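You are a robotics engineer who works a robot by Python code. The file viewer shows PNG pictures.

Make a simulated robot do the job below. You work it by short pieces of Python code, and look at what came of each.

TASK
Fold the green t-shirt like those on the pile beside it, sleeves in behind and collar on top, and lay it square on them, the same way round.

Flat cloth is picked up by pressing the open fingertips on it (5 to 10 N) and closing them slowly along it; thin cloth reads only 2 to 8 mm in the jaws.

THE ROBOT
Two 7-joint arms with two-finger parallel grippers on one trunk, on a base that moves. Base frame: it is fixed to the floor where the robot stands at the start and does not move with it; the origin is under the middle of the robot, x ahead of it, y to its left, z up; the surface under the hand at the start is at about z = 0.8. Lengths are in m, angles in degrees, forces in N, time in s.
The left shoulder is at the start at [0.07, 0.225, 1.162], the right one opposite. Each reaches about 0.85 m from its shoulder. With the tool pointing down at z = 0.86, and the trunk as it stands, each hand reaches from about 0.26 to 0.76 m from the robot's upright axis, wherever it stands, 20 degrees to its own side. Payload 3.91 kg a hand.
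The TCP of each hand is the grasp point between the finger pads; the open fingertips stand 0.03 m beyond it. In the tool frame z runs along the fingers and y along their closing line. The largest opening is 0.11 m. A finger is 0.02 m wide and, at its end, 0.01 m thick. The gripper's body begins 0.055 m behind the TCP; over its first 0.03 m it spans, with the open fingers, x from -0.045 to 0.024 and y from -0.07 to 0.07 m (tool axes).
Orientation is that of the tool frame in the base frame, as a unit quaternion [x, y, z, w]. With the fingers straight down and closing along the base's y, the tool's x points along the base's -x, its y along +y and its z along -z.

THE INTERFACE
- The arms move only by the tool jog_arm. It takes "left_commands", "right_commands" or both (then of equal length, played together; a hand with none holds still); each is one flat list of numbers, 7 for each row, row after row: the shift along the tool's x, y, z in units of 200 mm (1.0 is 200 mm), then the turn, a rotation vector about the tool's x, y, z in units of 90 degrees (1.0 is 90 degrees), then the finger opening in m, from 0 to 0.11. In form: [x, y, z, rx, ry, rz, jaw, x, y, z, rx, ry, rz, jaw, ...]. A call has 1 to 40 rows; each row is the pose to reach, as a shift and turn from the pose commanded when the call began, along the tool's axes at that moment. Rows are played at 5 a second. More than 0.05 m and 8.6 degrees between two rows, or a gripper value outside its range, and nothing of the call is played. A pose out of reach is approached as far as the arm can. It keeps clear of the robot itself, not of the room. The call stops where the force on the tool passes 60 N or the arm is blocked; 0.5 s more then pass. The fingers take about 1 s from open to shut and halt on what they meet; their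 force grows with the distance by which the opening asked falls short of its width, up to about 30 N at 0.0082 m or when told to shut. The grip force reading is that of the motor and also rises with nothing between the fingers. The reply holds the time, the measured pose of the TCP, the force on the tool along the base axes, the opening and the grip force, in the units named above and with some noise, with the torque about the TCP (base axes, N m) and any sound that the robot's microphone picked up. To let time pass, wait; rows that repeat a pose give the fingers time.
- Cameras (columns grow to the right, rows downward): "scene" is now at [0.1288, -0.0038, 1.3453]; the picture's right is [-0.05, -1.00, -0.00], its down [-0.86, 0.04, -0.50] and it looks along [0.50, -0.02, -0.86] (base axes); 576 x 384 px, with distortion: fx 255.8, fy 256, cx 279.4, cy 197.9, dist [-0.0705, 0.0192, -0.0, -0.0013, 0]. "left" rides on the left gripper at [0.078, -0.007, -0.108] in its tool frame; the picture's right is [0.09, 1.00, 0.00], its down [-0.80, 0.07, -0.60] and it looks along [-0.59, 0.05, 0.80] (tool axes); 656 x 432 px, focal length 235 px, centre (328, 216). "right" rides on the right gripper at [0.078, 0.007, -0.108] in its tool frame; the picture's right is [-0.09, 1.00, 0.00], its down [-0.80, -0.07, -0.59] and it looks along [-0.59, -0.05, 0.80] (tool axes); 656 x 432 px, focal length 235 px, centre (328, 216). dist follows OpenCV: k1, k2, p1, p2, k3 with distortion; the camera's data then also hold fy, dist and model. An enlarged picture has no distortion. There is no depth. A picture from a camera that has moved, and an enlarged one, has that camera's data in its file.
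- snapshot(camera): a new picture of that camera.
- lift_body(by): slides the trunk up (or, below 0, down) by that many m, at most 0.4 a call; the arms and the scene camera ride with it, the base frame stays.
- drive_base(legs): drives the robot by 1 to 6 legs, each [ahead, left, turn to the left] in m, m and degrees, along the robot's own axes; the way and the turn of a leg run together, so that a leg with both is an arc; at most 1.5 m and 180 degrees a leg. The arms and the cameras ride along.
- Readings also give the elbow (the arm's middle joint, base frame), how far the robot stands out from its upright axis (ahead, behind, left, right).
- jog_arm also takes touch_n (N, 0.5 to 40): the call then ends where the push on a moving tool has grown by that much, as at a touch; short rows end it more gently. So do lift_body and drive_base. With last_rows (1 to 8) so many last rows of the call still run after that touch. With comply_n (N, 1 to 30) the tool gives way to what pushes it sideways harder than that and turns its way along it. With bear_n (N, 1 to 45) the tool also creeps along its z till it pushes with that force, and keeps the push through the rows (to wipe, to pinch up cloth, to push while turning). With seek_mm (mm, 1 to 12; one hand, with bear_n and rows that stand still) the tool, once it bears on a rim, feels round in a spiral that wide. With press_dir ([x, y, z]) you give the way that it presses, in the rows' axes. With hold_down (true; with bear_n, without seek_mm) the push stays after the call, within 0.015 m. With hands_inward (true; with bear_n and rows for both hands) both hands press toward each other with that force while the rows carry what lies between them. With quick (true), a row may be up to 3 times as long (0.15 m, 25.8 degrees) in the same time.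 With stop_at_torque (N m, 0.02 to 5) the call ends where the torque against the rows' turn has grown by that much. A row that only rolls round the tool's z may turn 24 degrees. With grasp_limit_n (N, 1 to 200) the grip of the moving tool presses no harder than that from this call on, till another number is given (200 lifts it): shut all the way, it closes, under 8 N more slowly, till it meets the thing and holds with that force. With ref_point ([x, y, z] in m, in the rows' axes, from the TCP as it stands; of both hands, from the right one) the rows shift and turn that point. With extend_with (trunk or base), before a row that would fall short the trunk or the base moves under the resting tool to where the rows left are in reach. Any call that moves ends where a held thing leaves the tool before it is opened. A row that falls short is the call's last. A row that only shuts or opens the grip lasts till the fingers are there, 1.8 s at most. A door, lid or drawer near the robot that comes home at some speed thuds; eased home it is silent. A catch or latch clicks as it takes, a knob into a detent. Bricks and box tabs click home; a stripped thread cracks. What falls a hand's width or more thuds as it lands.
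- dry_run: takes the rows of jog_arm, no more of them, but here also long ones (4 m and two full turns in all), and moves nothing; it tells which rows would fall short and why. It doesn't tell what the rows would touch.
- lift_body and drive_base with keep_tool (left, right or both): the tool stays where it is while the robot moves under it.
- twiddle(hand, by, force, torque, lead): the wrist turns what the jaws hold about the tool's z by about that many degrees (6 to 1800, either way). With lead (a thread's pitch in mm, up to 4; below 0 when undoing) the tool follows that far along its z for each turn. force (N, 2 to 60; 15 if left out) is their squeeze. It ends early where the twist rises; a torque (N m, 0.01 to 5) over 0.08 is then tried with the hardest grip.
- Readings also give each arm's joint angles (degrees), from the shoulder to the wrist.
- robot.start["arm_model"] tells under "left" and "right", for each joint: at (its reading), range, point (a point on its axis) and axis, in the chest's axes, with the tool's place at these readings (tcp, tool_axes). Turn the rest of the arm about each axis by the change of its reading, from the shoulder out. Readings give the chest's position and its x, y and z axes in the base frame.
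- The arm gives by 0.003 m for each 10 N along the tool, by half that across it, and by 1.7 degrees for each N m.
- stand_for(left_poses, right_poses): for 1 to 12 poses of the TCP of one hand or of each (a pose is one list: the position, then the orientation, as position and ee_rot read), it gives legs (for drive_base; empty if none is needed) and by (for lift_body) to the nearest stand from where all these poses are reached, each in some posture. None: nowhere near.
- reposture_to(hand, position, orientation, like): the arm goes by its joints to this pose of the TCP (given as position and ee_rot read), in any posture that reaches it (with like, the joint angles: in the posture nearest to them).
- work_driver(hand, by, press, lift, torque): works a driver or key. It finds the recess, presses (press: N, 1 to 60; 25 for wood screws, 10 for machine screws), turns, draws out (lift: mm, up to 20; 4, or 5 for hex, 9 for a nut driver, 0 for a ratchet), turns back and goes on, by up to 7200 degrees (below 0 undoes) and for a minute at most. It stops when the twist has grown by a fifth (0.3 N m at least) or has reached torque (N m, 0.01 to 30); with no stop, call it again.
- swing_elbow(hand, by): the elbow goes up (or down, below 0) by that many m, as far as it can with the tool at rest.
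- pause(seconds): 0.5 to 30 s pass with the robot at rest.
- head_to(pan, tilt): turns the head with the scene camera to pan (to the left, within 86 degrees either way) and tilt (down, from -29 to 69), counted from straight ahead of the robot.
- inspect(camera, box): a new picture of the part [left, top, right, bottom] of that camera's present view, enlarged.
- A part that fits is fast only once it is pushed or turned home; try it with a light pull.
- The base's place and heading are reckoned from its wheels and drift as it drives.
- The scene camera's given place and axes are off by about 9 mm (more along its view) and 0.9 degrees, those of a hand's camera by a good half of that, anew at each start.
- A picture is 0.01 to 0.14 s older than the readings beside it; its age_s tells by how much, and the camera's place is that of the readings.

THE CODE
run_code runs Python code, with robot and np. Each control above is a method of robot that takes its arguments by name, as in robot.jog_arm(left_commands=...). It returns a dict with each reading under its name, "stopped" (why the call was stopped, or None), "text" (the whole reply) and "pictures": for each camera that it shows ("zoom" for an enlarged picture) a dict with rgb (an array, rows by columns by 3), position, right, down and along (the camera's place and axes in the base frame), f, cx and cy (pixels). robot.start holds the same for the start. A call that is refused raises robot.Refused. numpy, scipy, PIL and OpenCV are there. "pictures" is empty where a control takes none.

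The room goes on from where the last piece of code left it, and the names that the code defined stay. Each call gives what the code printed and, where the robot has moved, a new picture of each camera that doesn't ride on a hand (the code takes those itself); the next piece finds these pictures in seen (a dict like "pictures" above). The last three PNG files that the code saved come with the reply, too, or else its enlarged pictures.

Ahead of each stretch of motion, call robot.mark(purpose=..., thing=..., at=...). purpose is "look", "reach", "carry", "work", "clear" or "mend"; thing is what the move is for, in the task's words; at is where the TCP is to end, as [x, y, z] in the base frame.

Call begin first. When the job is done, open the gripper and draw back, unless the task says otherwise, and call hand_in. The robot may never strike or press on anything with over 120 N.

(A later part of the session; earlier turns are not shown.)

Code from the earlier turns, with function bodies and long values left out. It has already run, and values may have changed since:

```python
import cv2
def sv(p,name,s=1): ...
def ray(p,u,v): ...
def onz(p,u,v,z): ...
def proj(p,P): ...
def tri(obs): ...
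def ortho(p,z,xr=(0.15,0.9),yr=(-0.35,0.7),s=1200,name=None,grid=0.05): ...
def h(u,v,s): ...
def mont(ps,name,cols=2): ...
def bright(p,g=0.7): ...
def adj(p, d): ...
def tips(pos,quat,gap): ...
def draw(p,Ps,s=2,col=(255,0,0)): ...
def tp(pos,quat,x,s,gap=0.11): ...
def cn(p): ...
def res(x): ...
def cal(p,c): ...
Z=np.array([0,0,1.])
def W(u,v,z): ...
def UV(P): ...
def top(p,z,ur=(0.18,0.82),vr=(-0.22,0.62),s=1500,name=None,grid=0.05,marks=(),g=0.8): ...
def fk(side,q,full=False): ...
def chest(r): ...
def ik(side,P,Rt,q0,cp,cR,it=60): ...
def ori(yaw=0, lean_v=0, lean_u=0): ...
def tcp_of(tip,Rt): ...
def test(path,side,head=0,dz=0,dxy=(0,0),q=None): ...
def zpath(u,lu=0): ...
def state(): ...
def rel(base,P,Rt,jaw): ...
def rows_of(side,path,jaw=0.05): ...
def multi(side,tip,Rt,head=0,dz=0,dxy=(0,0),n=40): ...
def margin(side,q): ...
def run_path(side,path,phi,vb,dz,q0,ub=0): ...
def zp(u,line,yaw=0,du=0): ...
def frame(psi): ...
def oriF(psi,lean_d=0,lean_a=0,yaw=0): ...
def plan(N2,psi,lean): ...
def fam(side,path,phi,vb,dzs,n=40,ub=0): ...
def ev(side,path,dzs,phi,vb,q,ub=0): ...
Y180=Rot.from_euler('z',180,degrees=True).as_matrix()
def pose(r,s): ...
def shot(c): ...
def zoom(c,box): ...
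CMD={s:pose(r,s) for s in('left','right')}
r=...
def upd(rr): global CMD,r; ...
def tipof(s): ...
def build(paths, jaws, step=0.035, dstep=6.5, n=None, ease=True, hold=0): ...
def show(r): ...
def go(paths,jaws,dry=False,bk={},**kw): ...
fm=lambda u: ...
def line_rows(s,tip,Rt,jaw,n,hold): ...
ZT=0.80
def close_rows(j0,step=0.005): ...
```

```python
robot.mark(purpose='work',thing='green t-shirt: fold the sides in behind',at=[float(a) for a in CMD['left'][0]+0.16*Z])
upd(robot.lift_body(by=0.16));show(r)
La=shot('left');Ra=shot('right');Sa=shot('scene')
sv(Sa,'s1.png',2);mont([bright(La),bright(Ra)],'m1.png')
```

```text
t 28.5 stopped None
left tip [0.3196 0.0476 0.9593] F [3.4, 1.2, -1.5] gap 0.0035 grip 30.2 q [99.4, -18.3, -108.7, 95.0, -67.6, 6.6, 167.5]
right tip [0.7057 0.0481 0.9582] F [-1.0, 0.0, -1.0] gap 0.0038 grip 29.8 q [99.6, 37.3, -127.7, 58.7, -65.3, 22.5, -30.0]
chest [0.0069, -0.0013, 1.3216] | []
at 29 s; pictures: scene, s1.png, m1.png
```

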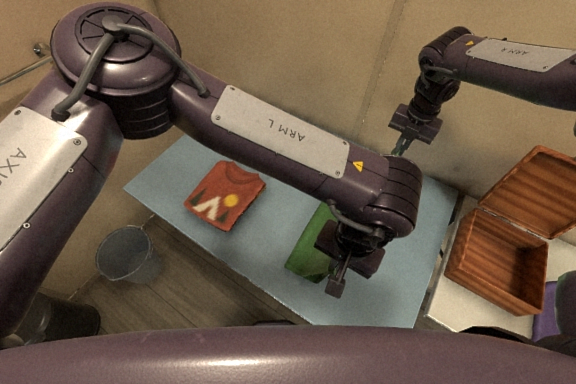

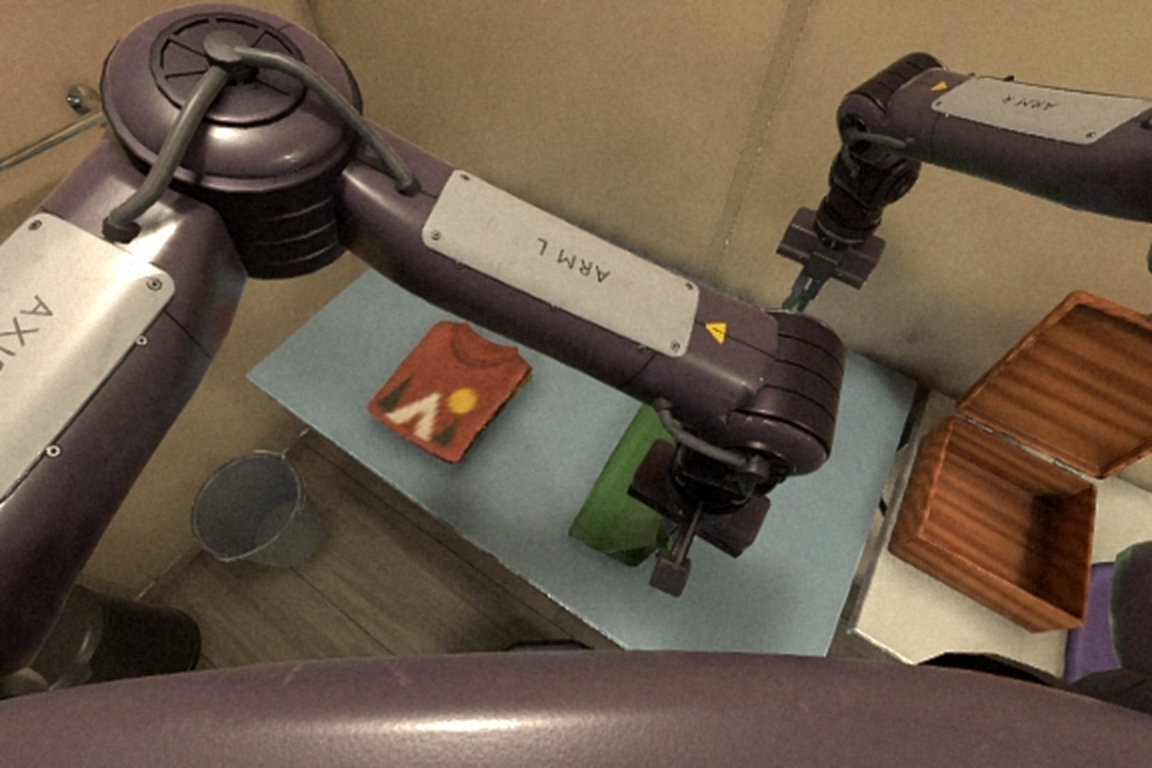

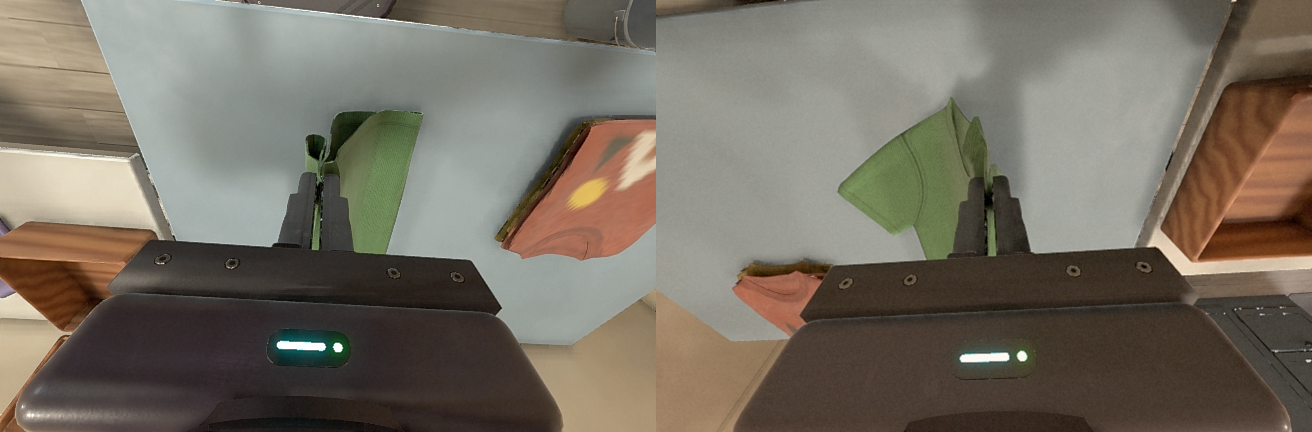

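```python
a=zoom('left',[260,90,440,209]);b=zoom('right',[170,80,400,232])
sv(a,'z1.png',2);sv(b,'z2.png',2)
print('L edge at hem',UV(onz(La,421,112,0.803)),'L sleeve tip',UV(onz(Ra,838-656,190,0.803)))
```

```text
L edge at hem [0.29726059 0.16132459 0.803     ] L sleeve tip [0.63572976 0.27121587 0.803     ]
at 29 s; pictures: z1.png, z2.png
```

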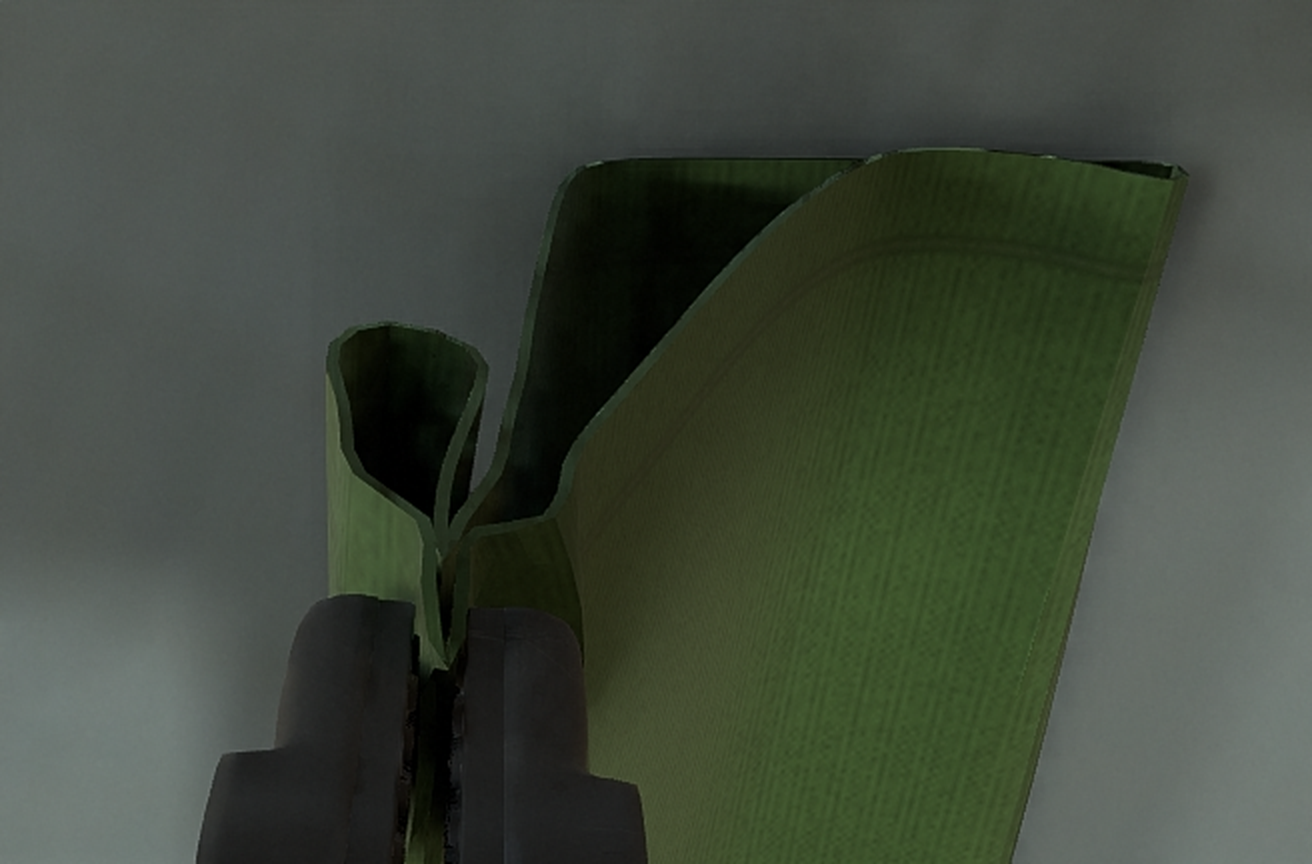

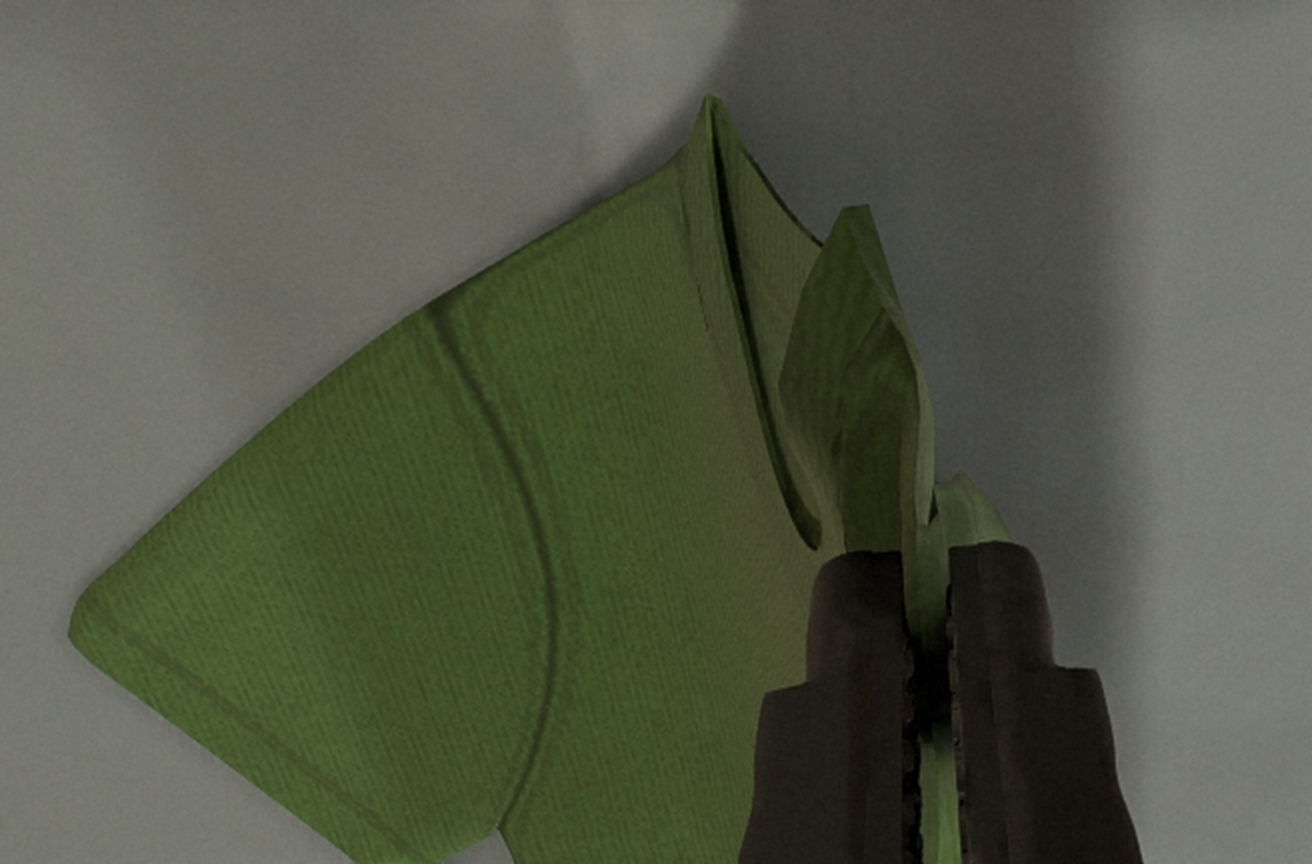

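```python
PSI=-22;Aa,Dd=frame(PSI);N0=W(0.29,0.115,ZT);SPAN=0.388
def pair(s,hh,lean=0,psi=PSI):
    p=N0+s*Dd+hh*Z;return (p,oriF(psi,lean)),(p+SPAN*Aa,oriF(psi,lean)@Y180)
def both(lst): return {'left':[a for a,b in lst],'right':[b for a,b in lst]}
def midpair(c,psi,hh):
    a,d=frame(psi);c=np.r_[c[:2],ZT+hh];return (c-a*SPAN/2,oriF(psi)),(c+a*SPAN/2,oriF(psi)@Y180)
c0=(tipof('left')+tipof('right'))/2;c1=N0-0.018*Dd+SPAN/2*Aa
wps=[midpair(c0+(c1-c0)*t,PSI*t,0.159+(0.352-0.159)*t) for t in(0.25,0.5,0.75,1)]
robot.mark(purpose='work',thing='green t-shirt: fold the sides in behind',at=[float(a) for a in tcp_of(*wps[-1][0])])
full=wps+[pair(0.08,0.26),pair(0.185,0.165),pair(0.10,0.09,-8),pair(0.02,0.012,-15)]
print(robot.dry_run(left_commands=rows_of('left',both(full)['left'],0),right_commands=rows_of('right',both(full)['right'],0))['text'])
go(both(wps),{'left':[0,0],'right':[0,0]},bk=dict(step=0.02))
La=shot('left');Ra=shot('right');Sa=shot('scene')
sv(Sa,'s1.png',2);mont([bright(La),bright(Ra),bright(zoom('left',[240,70,420,189])),bright(zoom('right',[240,70,420,189]))],'m1.png')
```

```text
every row is in reach
16 rows; every row is in reach
t 33.1 stopped None
left tip [0.2827 0.0987 1.1518] F [2.6, -0.4, -3.5] gap 0.0032 grip 30.0 q [126.7, 0.4, -92.7, 112.7, -71.5, 32.5, 148.8]
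right tip [ 0.6417 -0.0472  1.1529] F [-0.6, -0.6, -0.3] gap 0.0038 grip 29.9 q [141.2, 53.6, -142.0, 87.9, -84.2, 27.7, -9.8]
chest [0.0055, -0.0014, 1.3217] | ["left joints allow a turn about the tool's z of: [340.0, -20.0]", "right joints allow a turn about the tool's z of: [180.0, -160.0]"]
at 33 s; pictures: scene, s1.png, m1.png
```

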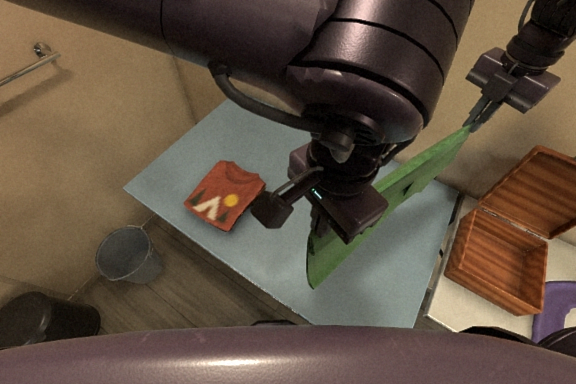

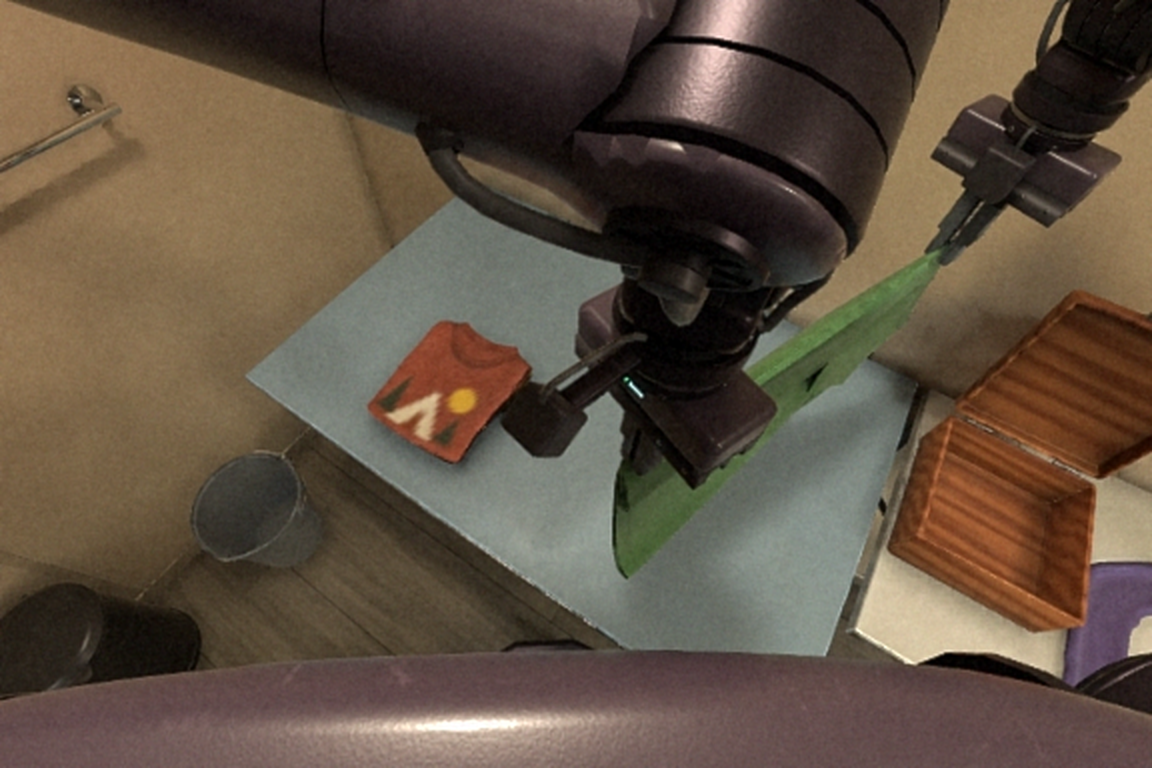

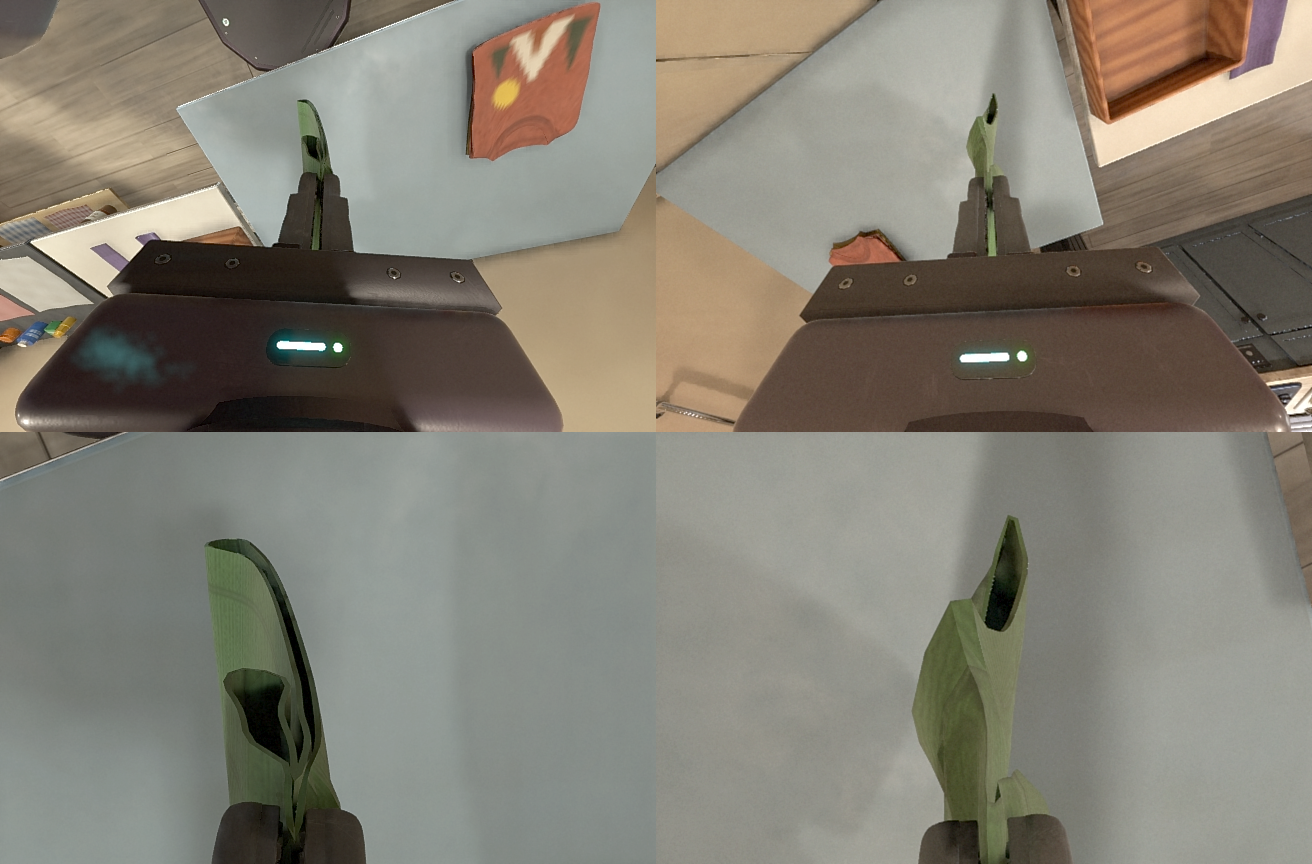

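```python
def SA(P): q=np.asarray(P)-N0;return np.array([q@Aa,q@Dd,q[2]]).round(4)
X,e=tri([(Sa,*h(626,577,2)),(La,299,100)]);print('hem corner (a,s,h)',SA(X),e)
wps=[pair(0.05,0.29),pair(0.12,0.226),pair(0.184,0.166)]
robot.mark(purpose='work',thing='green t-shirt: fold the left side in behind',at=[float(a) for a in tcp_of(*wps[-1][0])])
go(both(wps),{'left':[0,0],'right':[0,0]},bk=dict(step=0.016))
La=shot('left');Ra=shot('right');Sa=shot('scene')
sv(Sa,'s1.png',2);mont([bright(La),bright(Ra),bright(zoom('left',[180,70,420,228])),bright(zoom('right',[260,70,500,228]))],'m1.png')
```

```text
hem corner (a,s,h) [-0.0094 -0.0573  0.1184] [0.0006, 0.0006]
23 rows; every row is in reach
t 38.4 stopped None
left tip [0.359  0.2864 0.9658] F [2.5, -1.2, 1.9] gap 0.0032 grip 30.2 q [108.5, 9.0, -124.6, 96.2, -56.5, 14.6, 118.0]
right tip [0.722  0.1425 0.9667] F [-0.7, -1.2, 0.9] gap 0.0038 grip 29.7 q [92.0, 13.0, -136.1, 26.9, -66.7, 40.6, -9.8]
chest [0.0072, 0.0011, 1.3223] | ["left joints allow a turn about the tool's z of: [300.0, -60.0]", "right joints allow a turn about the tool's z of: [190.0, -170.0]"]
at 39 s; pictures: scene, s1.png, m1.png
```

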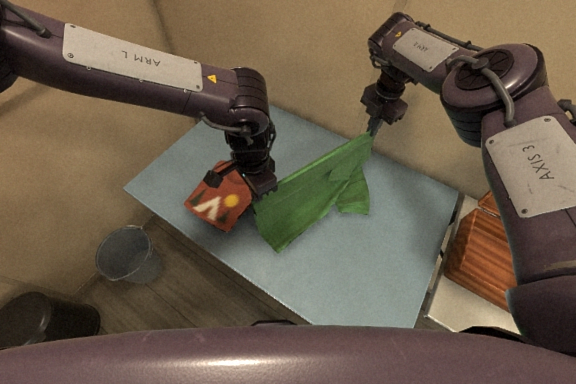

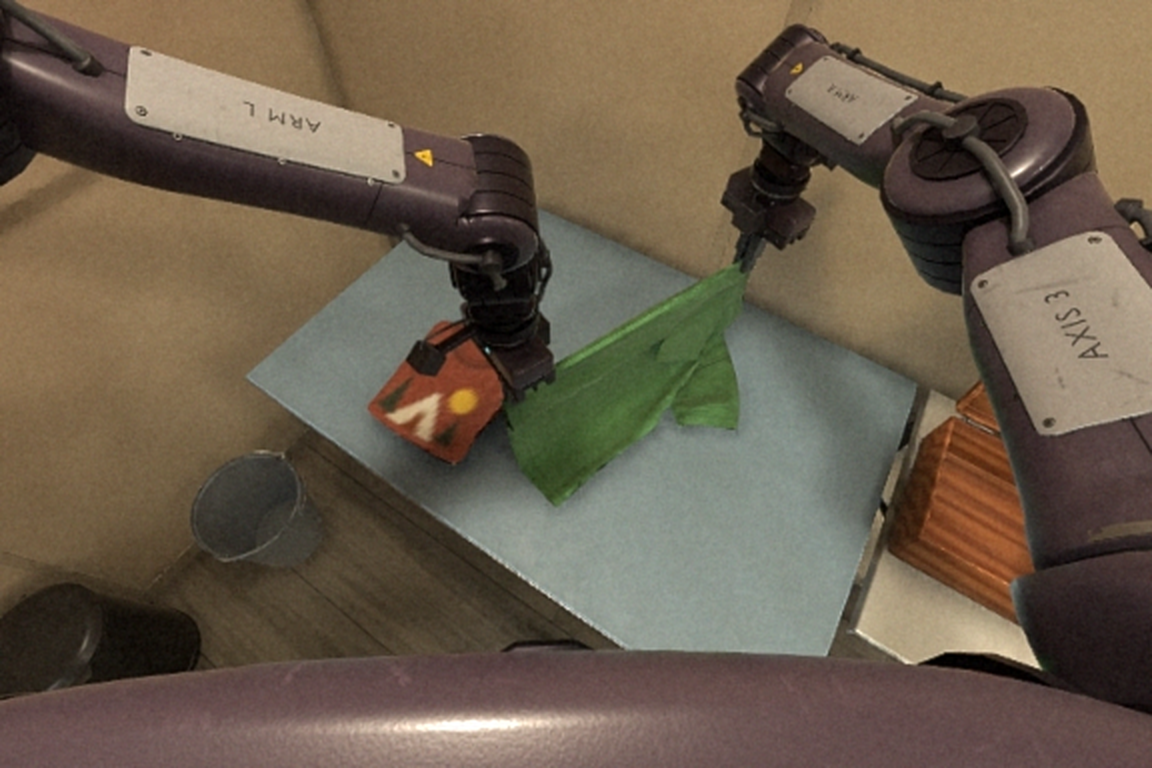

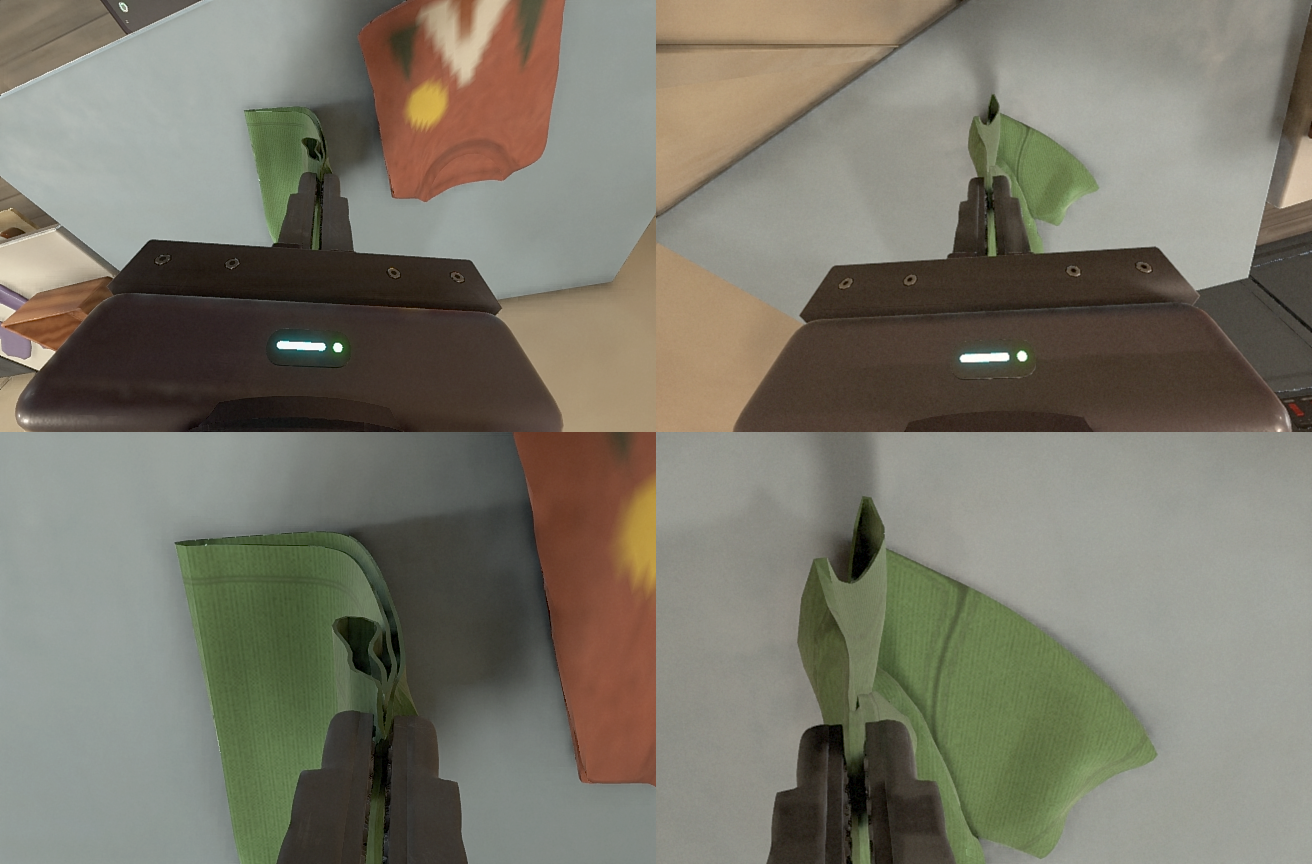

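```python
def topA(p,hh,ar=(-0.06,0.48),sr=(-0.08,0.26),s=1700,marks=(),g=0.7,grid=0.05):
    H=int((ar[1]-ar[0])*s);Wd=int((sr[1]-sr[0])*s);a,b=np.mgrid[:H,:Wd]
    P=N0+(ar[1]-a/s)[...,None]*Aa+(sr[1]-b/s)[...,None]*Dd+hh*Z
    m=proj(p,P).astype(np.float32);m[((P-p['position'])@p['along'])<0.01]=-10
    im=cv2.remap(bright(p,g),m[...,0],m[...,1],cv2.INTER_CUBIC);ov=im.copy()
    for x in np.arange(np.ceil(ar[0]/grid)*grid,ar[1],grid):
        r_=int(round((ar[1]-x)*s));cv2.line(ov,(0,r_),(Wd,r_),(255,255,255),1)
        for q in(im,ov): cv2.putText(q,'%.2f'%x,(2,r_-2),0,0.45,(255,255,0),1)
    for y in np.arange(np.ceil(sr[0]/grid)*grid,sr[1],grid):
        c=int(round((sr[1]-y)*s));cv2.line(ov,(c,0),(c,H),(255,255,255),1)
        for q in(im,ov): cv2.putText(q,'%.2f'%y,(c+2,12),0,0.45,(255,255,0),1)
    im=cv2.addWeighted(im,0.7,ov,0.3,0)
    for ma,ms in marks: cv2.circle(im,(int(round((sr[1]-ms)*s)),int(round((ar[1]-ma)*s))),3,(255,0,255),-1)
    return im
Zs=zoom('scene',[215,120,425,260]);sv({'rgb':bright(Zs)},'z1.png',2.2)
mont([topA(Zs,0.004,s=1300),topA(La,0.004,s=1300),topA(Ra,0.004,s=1300)],'m1.png',cols=3)
print('hem corner',SA(tri([(Sa,*h(557,506,2)),(La,245,110)])[0]),SA(onz(La,245,110,0.804)))
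print('sleeve tip',SA(tri([(Sa,*h(738,430,2)),(Ra,1099-656,189)])[0]))
```

```text
hem corner [-0.0038  0.0873  0.0001] [-0.005   0.0885  0.004 ]
sleeve tip [0.2894 0.0306 0.0065]
at 39 s; pictures: z1.png, m1.png
```

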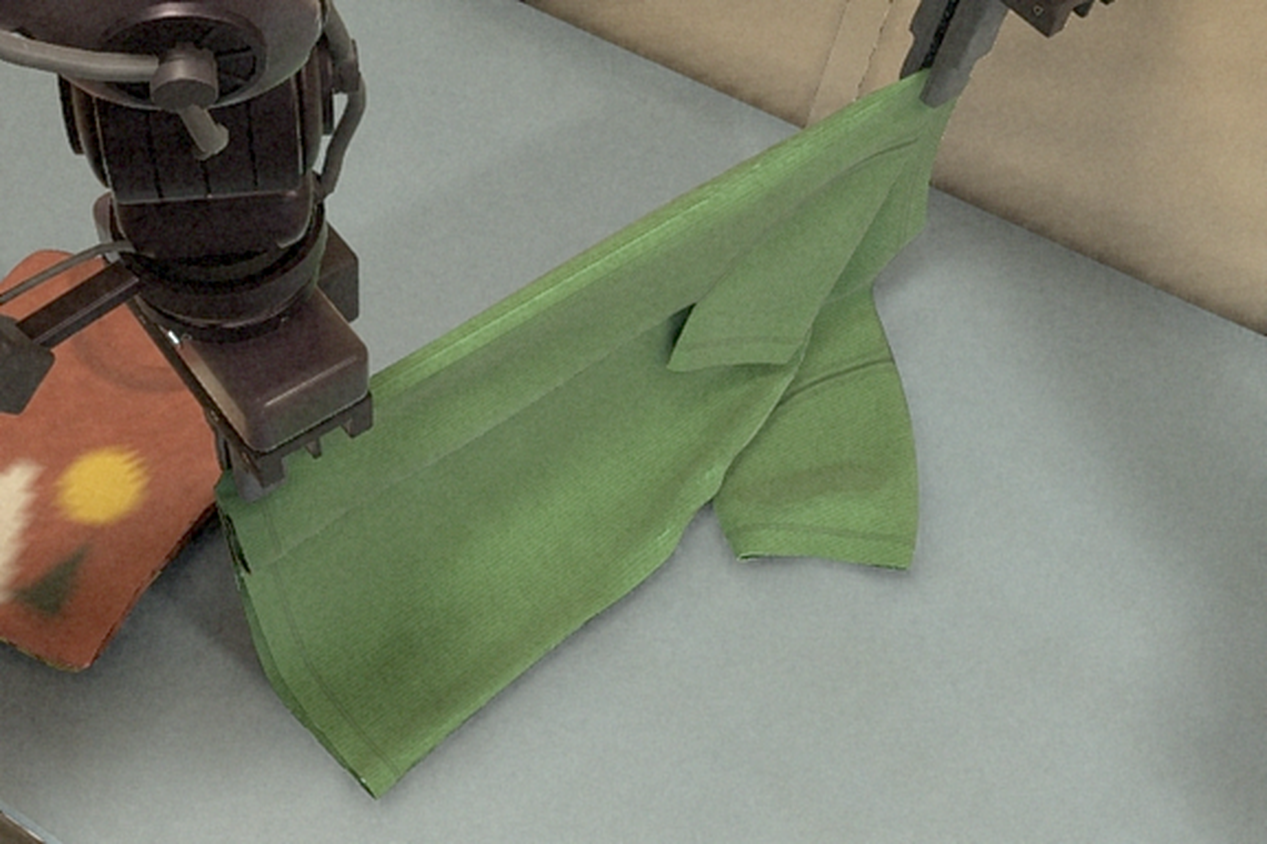

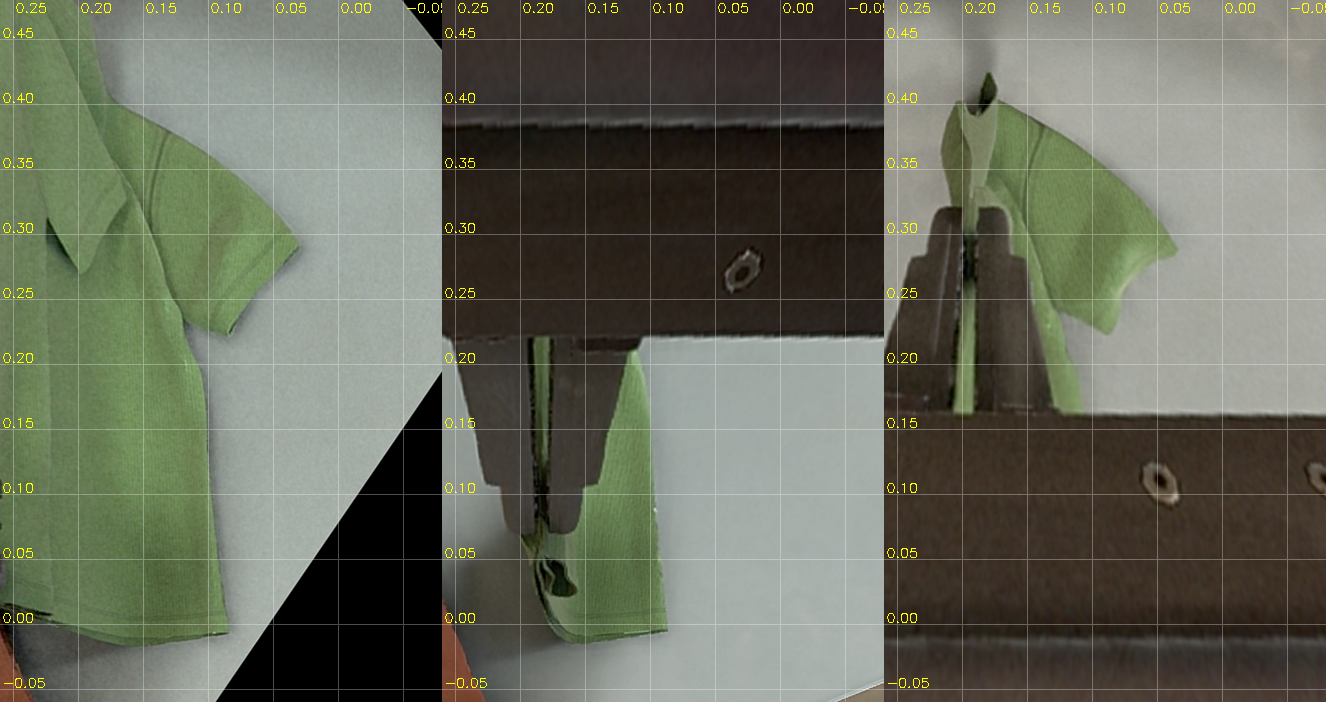

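```python
def pair2(sn,sf,hh,lean=0):
    dpsi=np.degrees(np.arcsin((sf-sn)/SPAN));a,d=frame(PSI+dpsi);c=N0+(sn+sf)/2*Dd+SPAN/2*Aa+hh*Z
    return (c-a*SPAN/2,oriF(PSI+dpsi,lean)),(c+a*SPAN/2,oriF(PSI+dpsi,lean)@Y180)
for lean in(30,25,20,15):
    wps=[pair2(0.13,0.137,0.118,-lean*0.3),pair2(0.072,0.087,0.066,-lean*0.65),pair2(0.008,0.030,0.014,-lean)]
    ext=wps+[pair2(-0.012,0.010,0.022,-lean),pair2(-0.035,-0.013,0.06,-lean)]
    t=robot.dry_run(left_commands=rows_of('left',both(ext)['left'],0),right_commands=rows_of('right',both(ext)['right'],0))['text'];print(lean,t)
    if 'every' in t: break
LEAN=lean
```

```text
30 left hand would fall short: row 3, 4, 5 (row 3: the arm would meet the robot's body; short by 0.059 m and 7.0 degrees; another posture of the arm reaches the last pose; with extend_with the robot looks for a place from which the rows are in reach)
25 left hand would fall short: row 3, 4, 5 (row 3: the arm would meet the robot's body; short by 0.042 m and 4.0 degrees; another posture of the arm reaches the last pose; with extend_with the robot looks for a place from which the rows are in reach)
20 left hand would fall short: row 3, 4, 5 (row 3: the arm would meet the robot's body; short by 0.019 m and 2.0 degrees; another posture of the arm reaches the last pose; with extend_with the robot looks for a place from which the rows are in reach)
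15 left hand would fall short: row 5 (row 5: the arm would meet the robot's body; short by 0.019 m and 0.0 degrees; another posture of the arm reaches the last pose; with extend_with the robot looks for a place from which the rows are in reach)
at 39 s; pictures: scene
```

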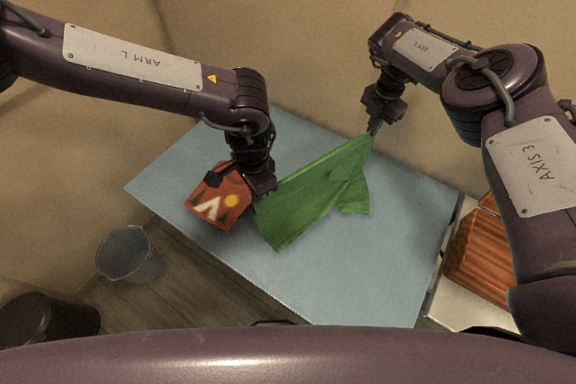

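```python
def pair3(sn,sf,hh,ln,lf): return (pair2(sn,sf,hh,ln)[0],pair2(sn,sf,hh,lf)[1])
wps=[pair3(0.13,0.137,0.118,-4,-7),pair3(0.072,0.087,0.066,-9,-16),pair3(0.008,0.030,0.014,-15,-25)]
robot.mark(purpose='work',thing='green t-shirt: lay the front over the folded sides',at=[float(a) for a in tcp_of(*wps[-1][0])])
go(both(wps),{'left':[0,0],'right':[0,0]},bk=dict(step=0.016))
La=shot('left');Ra=shot('right');Sa=shot('scene')
sv({'rgb':bright(zoom('scene',[215,130,455,290]))},'z1.png',2);mont([bright(La),bright(Ra)],'m1.png')
mont([topA(zoom('scene',[215,130,455,290]),0.008,s=1300),topA(La,0.008,s=1300),topA(Ra,0.008,s=1300)],'m2.png',cols=3)
```

```text
20 rows; every row is in reach
t 44.2 stopped None
left tip [0.2937 0.1222 0.8146] F [2.8, 1.4, 2.2] gap 0.0032 grip 29.8 q [75.1, -18.0, -122.8, 84.8, -73.0, -21.3, 142.8]
right tip [ 0.6587 -0.0054  0.8141] F [-0.8, -1.3, 1.5] gap 0.0038 grip 30.2 q [77.0, 63.3, -120.9, 78.5, -23.4, 8.6, -15.5]
chest [0.0058, -0.0019, 1.3224] | ["left joints allow a turn about the tool's z of: [20.0, -30.0]", "right joints allow a turn about the tool's z of: [210.0, -170.0]"]
at 44 s; pictures: scene, z1.png, m1.png, m2.png
```

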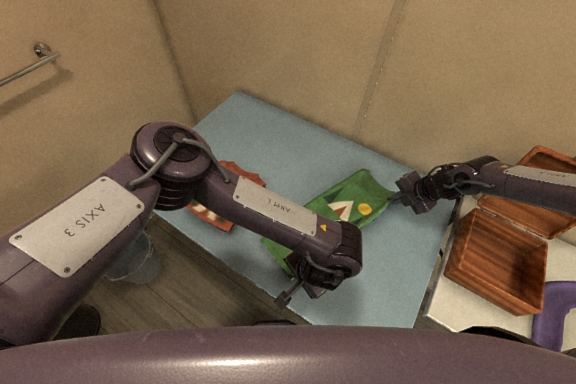

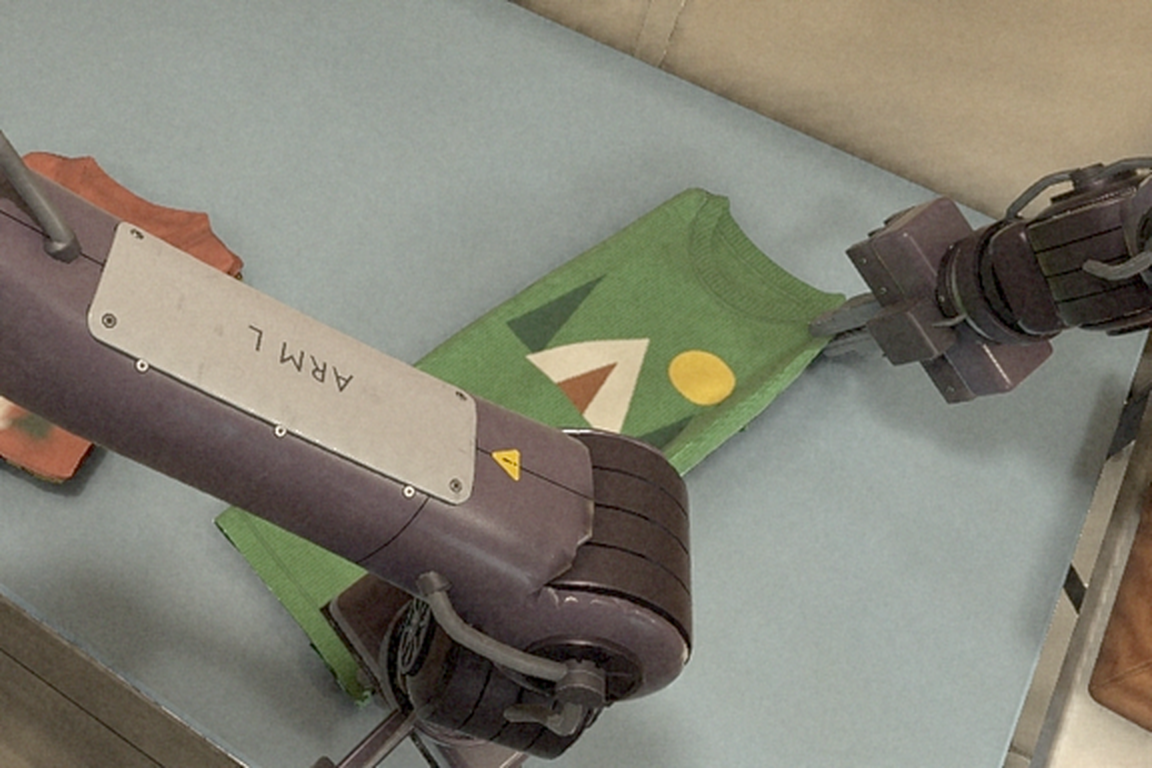

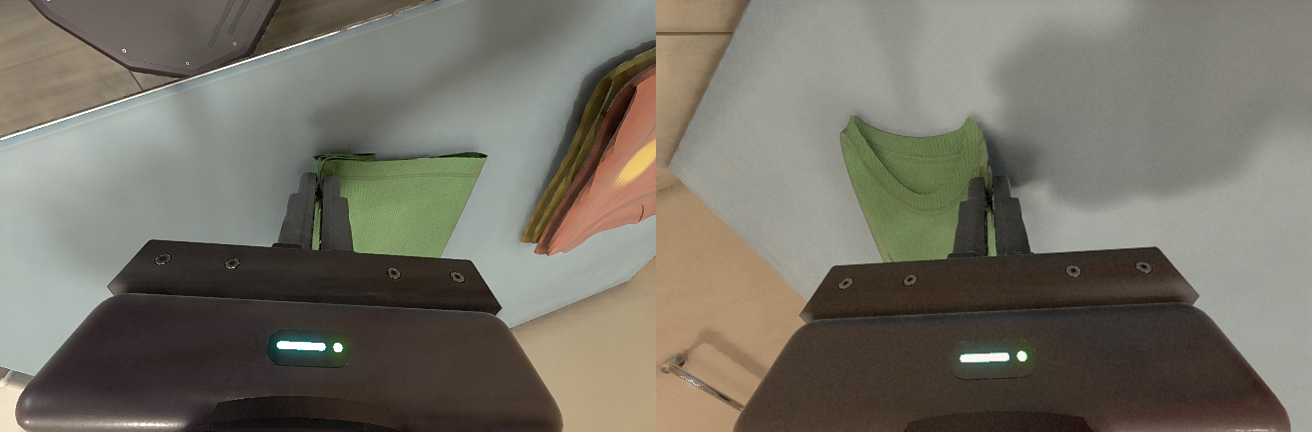

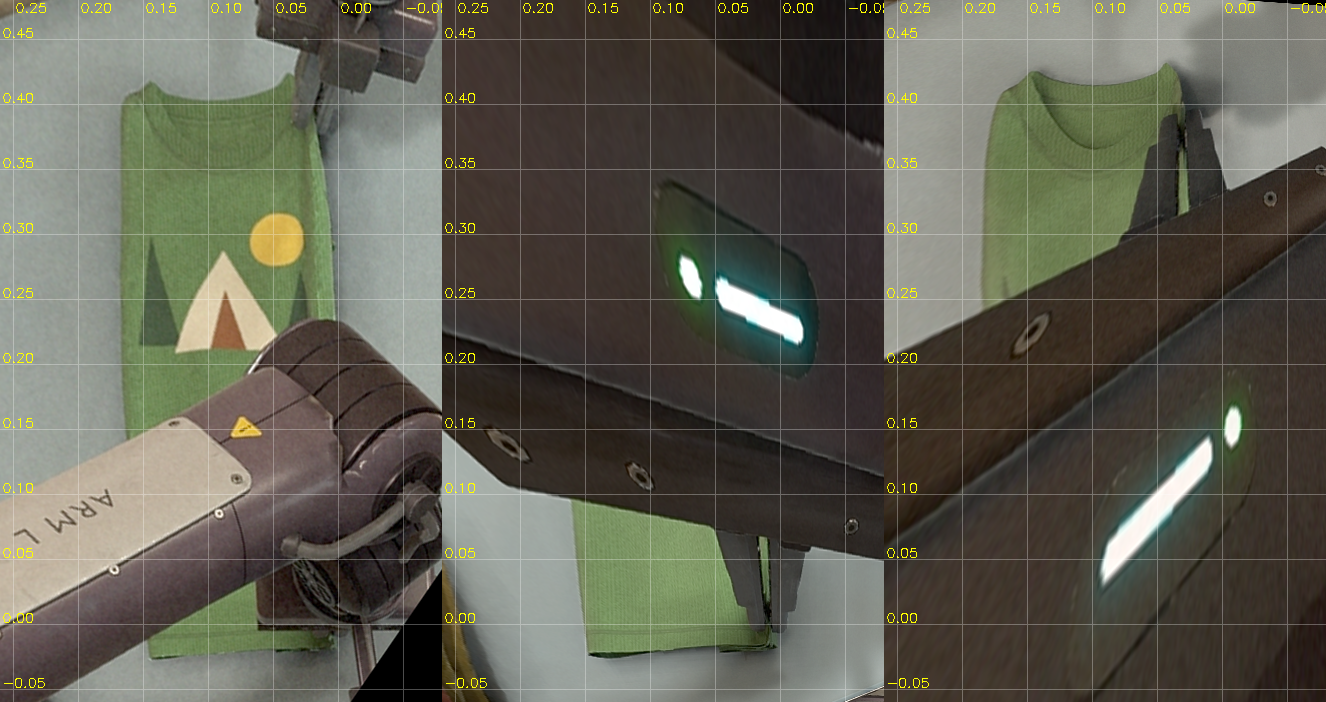

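```python
za=zoom('left',[290,110,500,248]);zb=zoom('right',[170,90,380,228]);zc=zoom('scene',[320,155,416,219])
sv({'rgb':bright(za,0.6)},'z1.png',2);sv({'rgb':bright(zb,0.6)},'z2.png',2);sv({'rgb':bright(zc,0.7)},'z3.png',2)
Zs=zoom('scene',[215,130,455,290])
print('hem L fold',SA(tri([(Zs,*h(217,521,2)),(La,487,156)])[0]))
print('collar L',SA(tri([(Zs,*h(727,198,2)),(Ra,853-656,116)])[0]),'collar R',SA(tri([(Zs,*h(844,295,2)),(Ra,970-656,117)])[0]))
print(SA(tipof('left')),SA(tipof('right')))
```

```text
hem L fold [-0.0254  0.1409  0.0134]
collar L [0.4227 0.1476 0.0035] collar R [0.4299 0.0418 0.0027]
[0.0007 0.0081 0.0146] [0.3869 0.0265 0.0141]
at 44 s; pictures: z1.png, z2.png, z3.png
```

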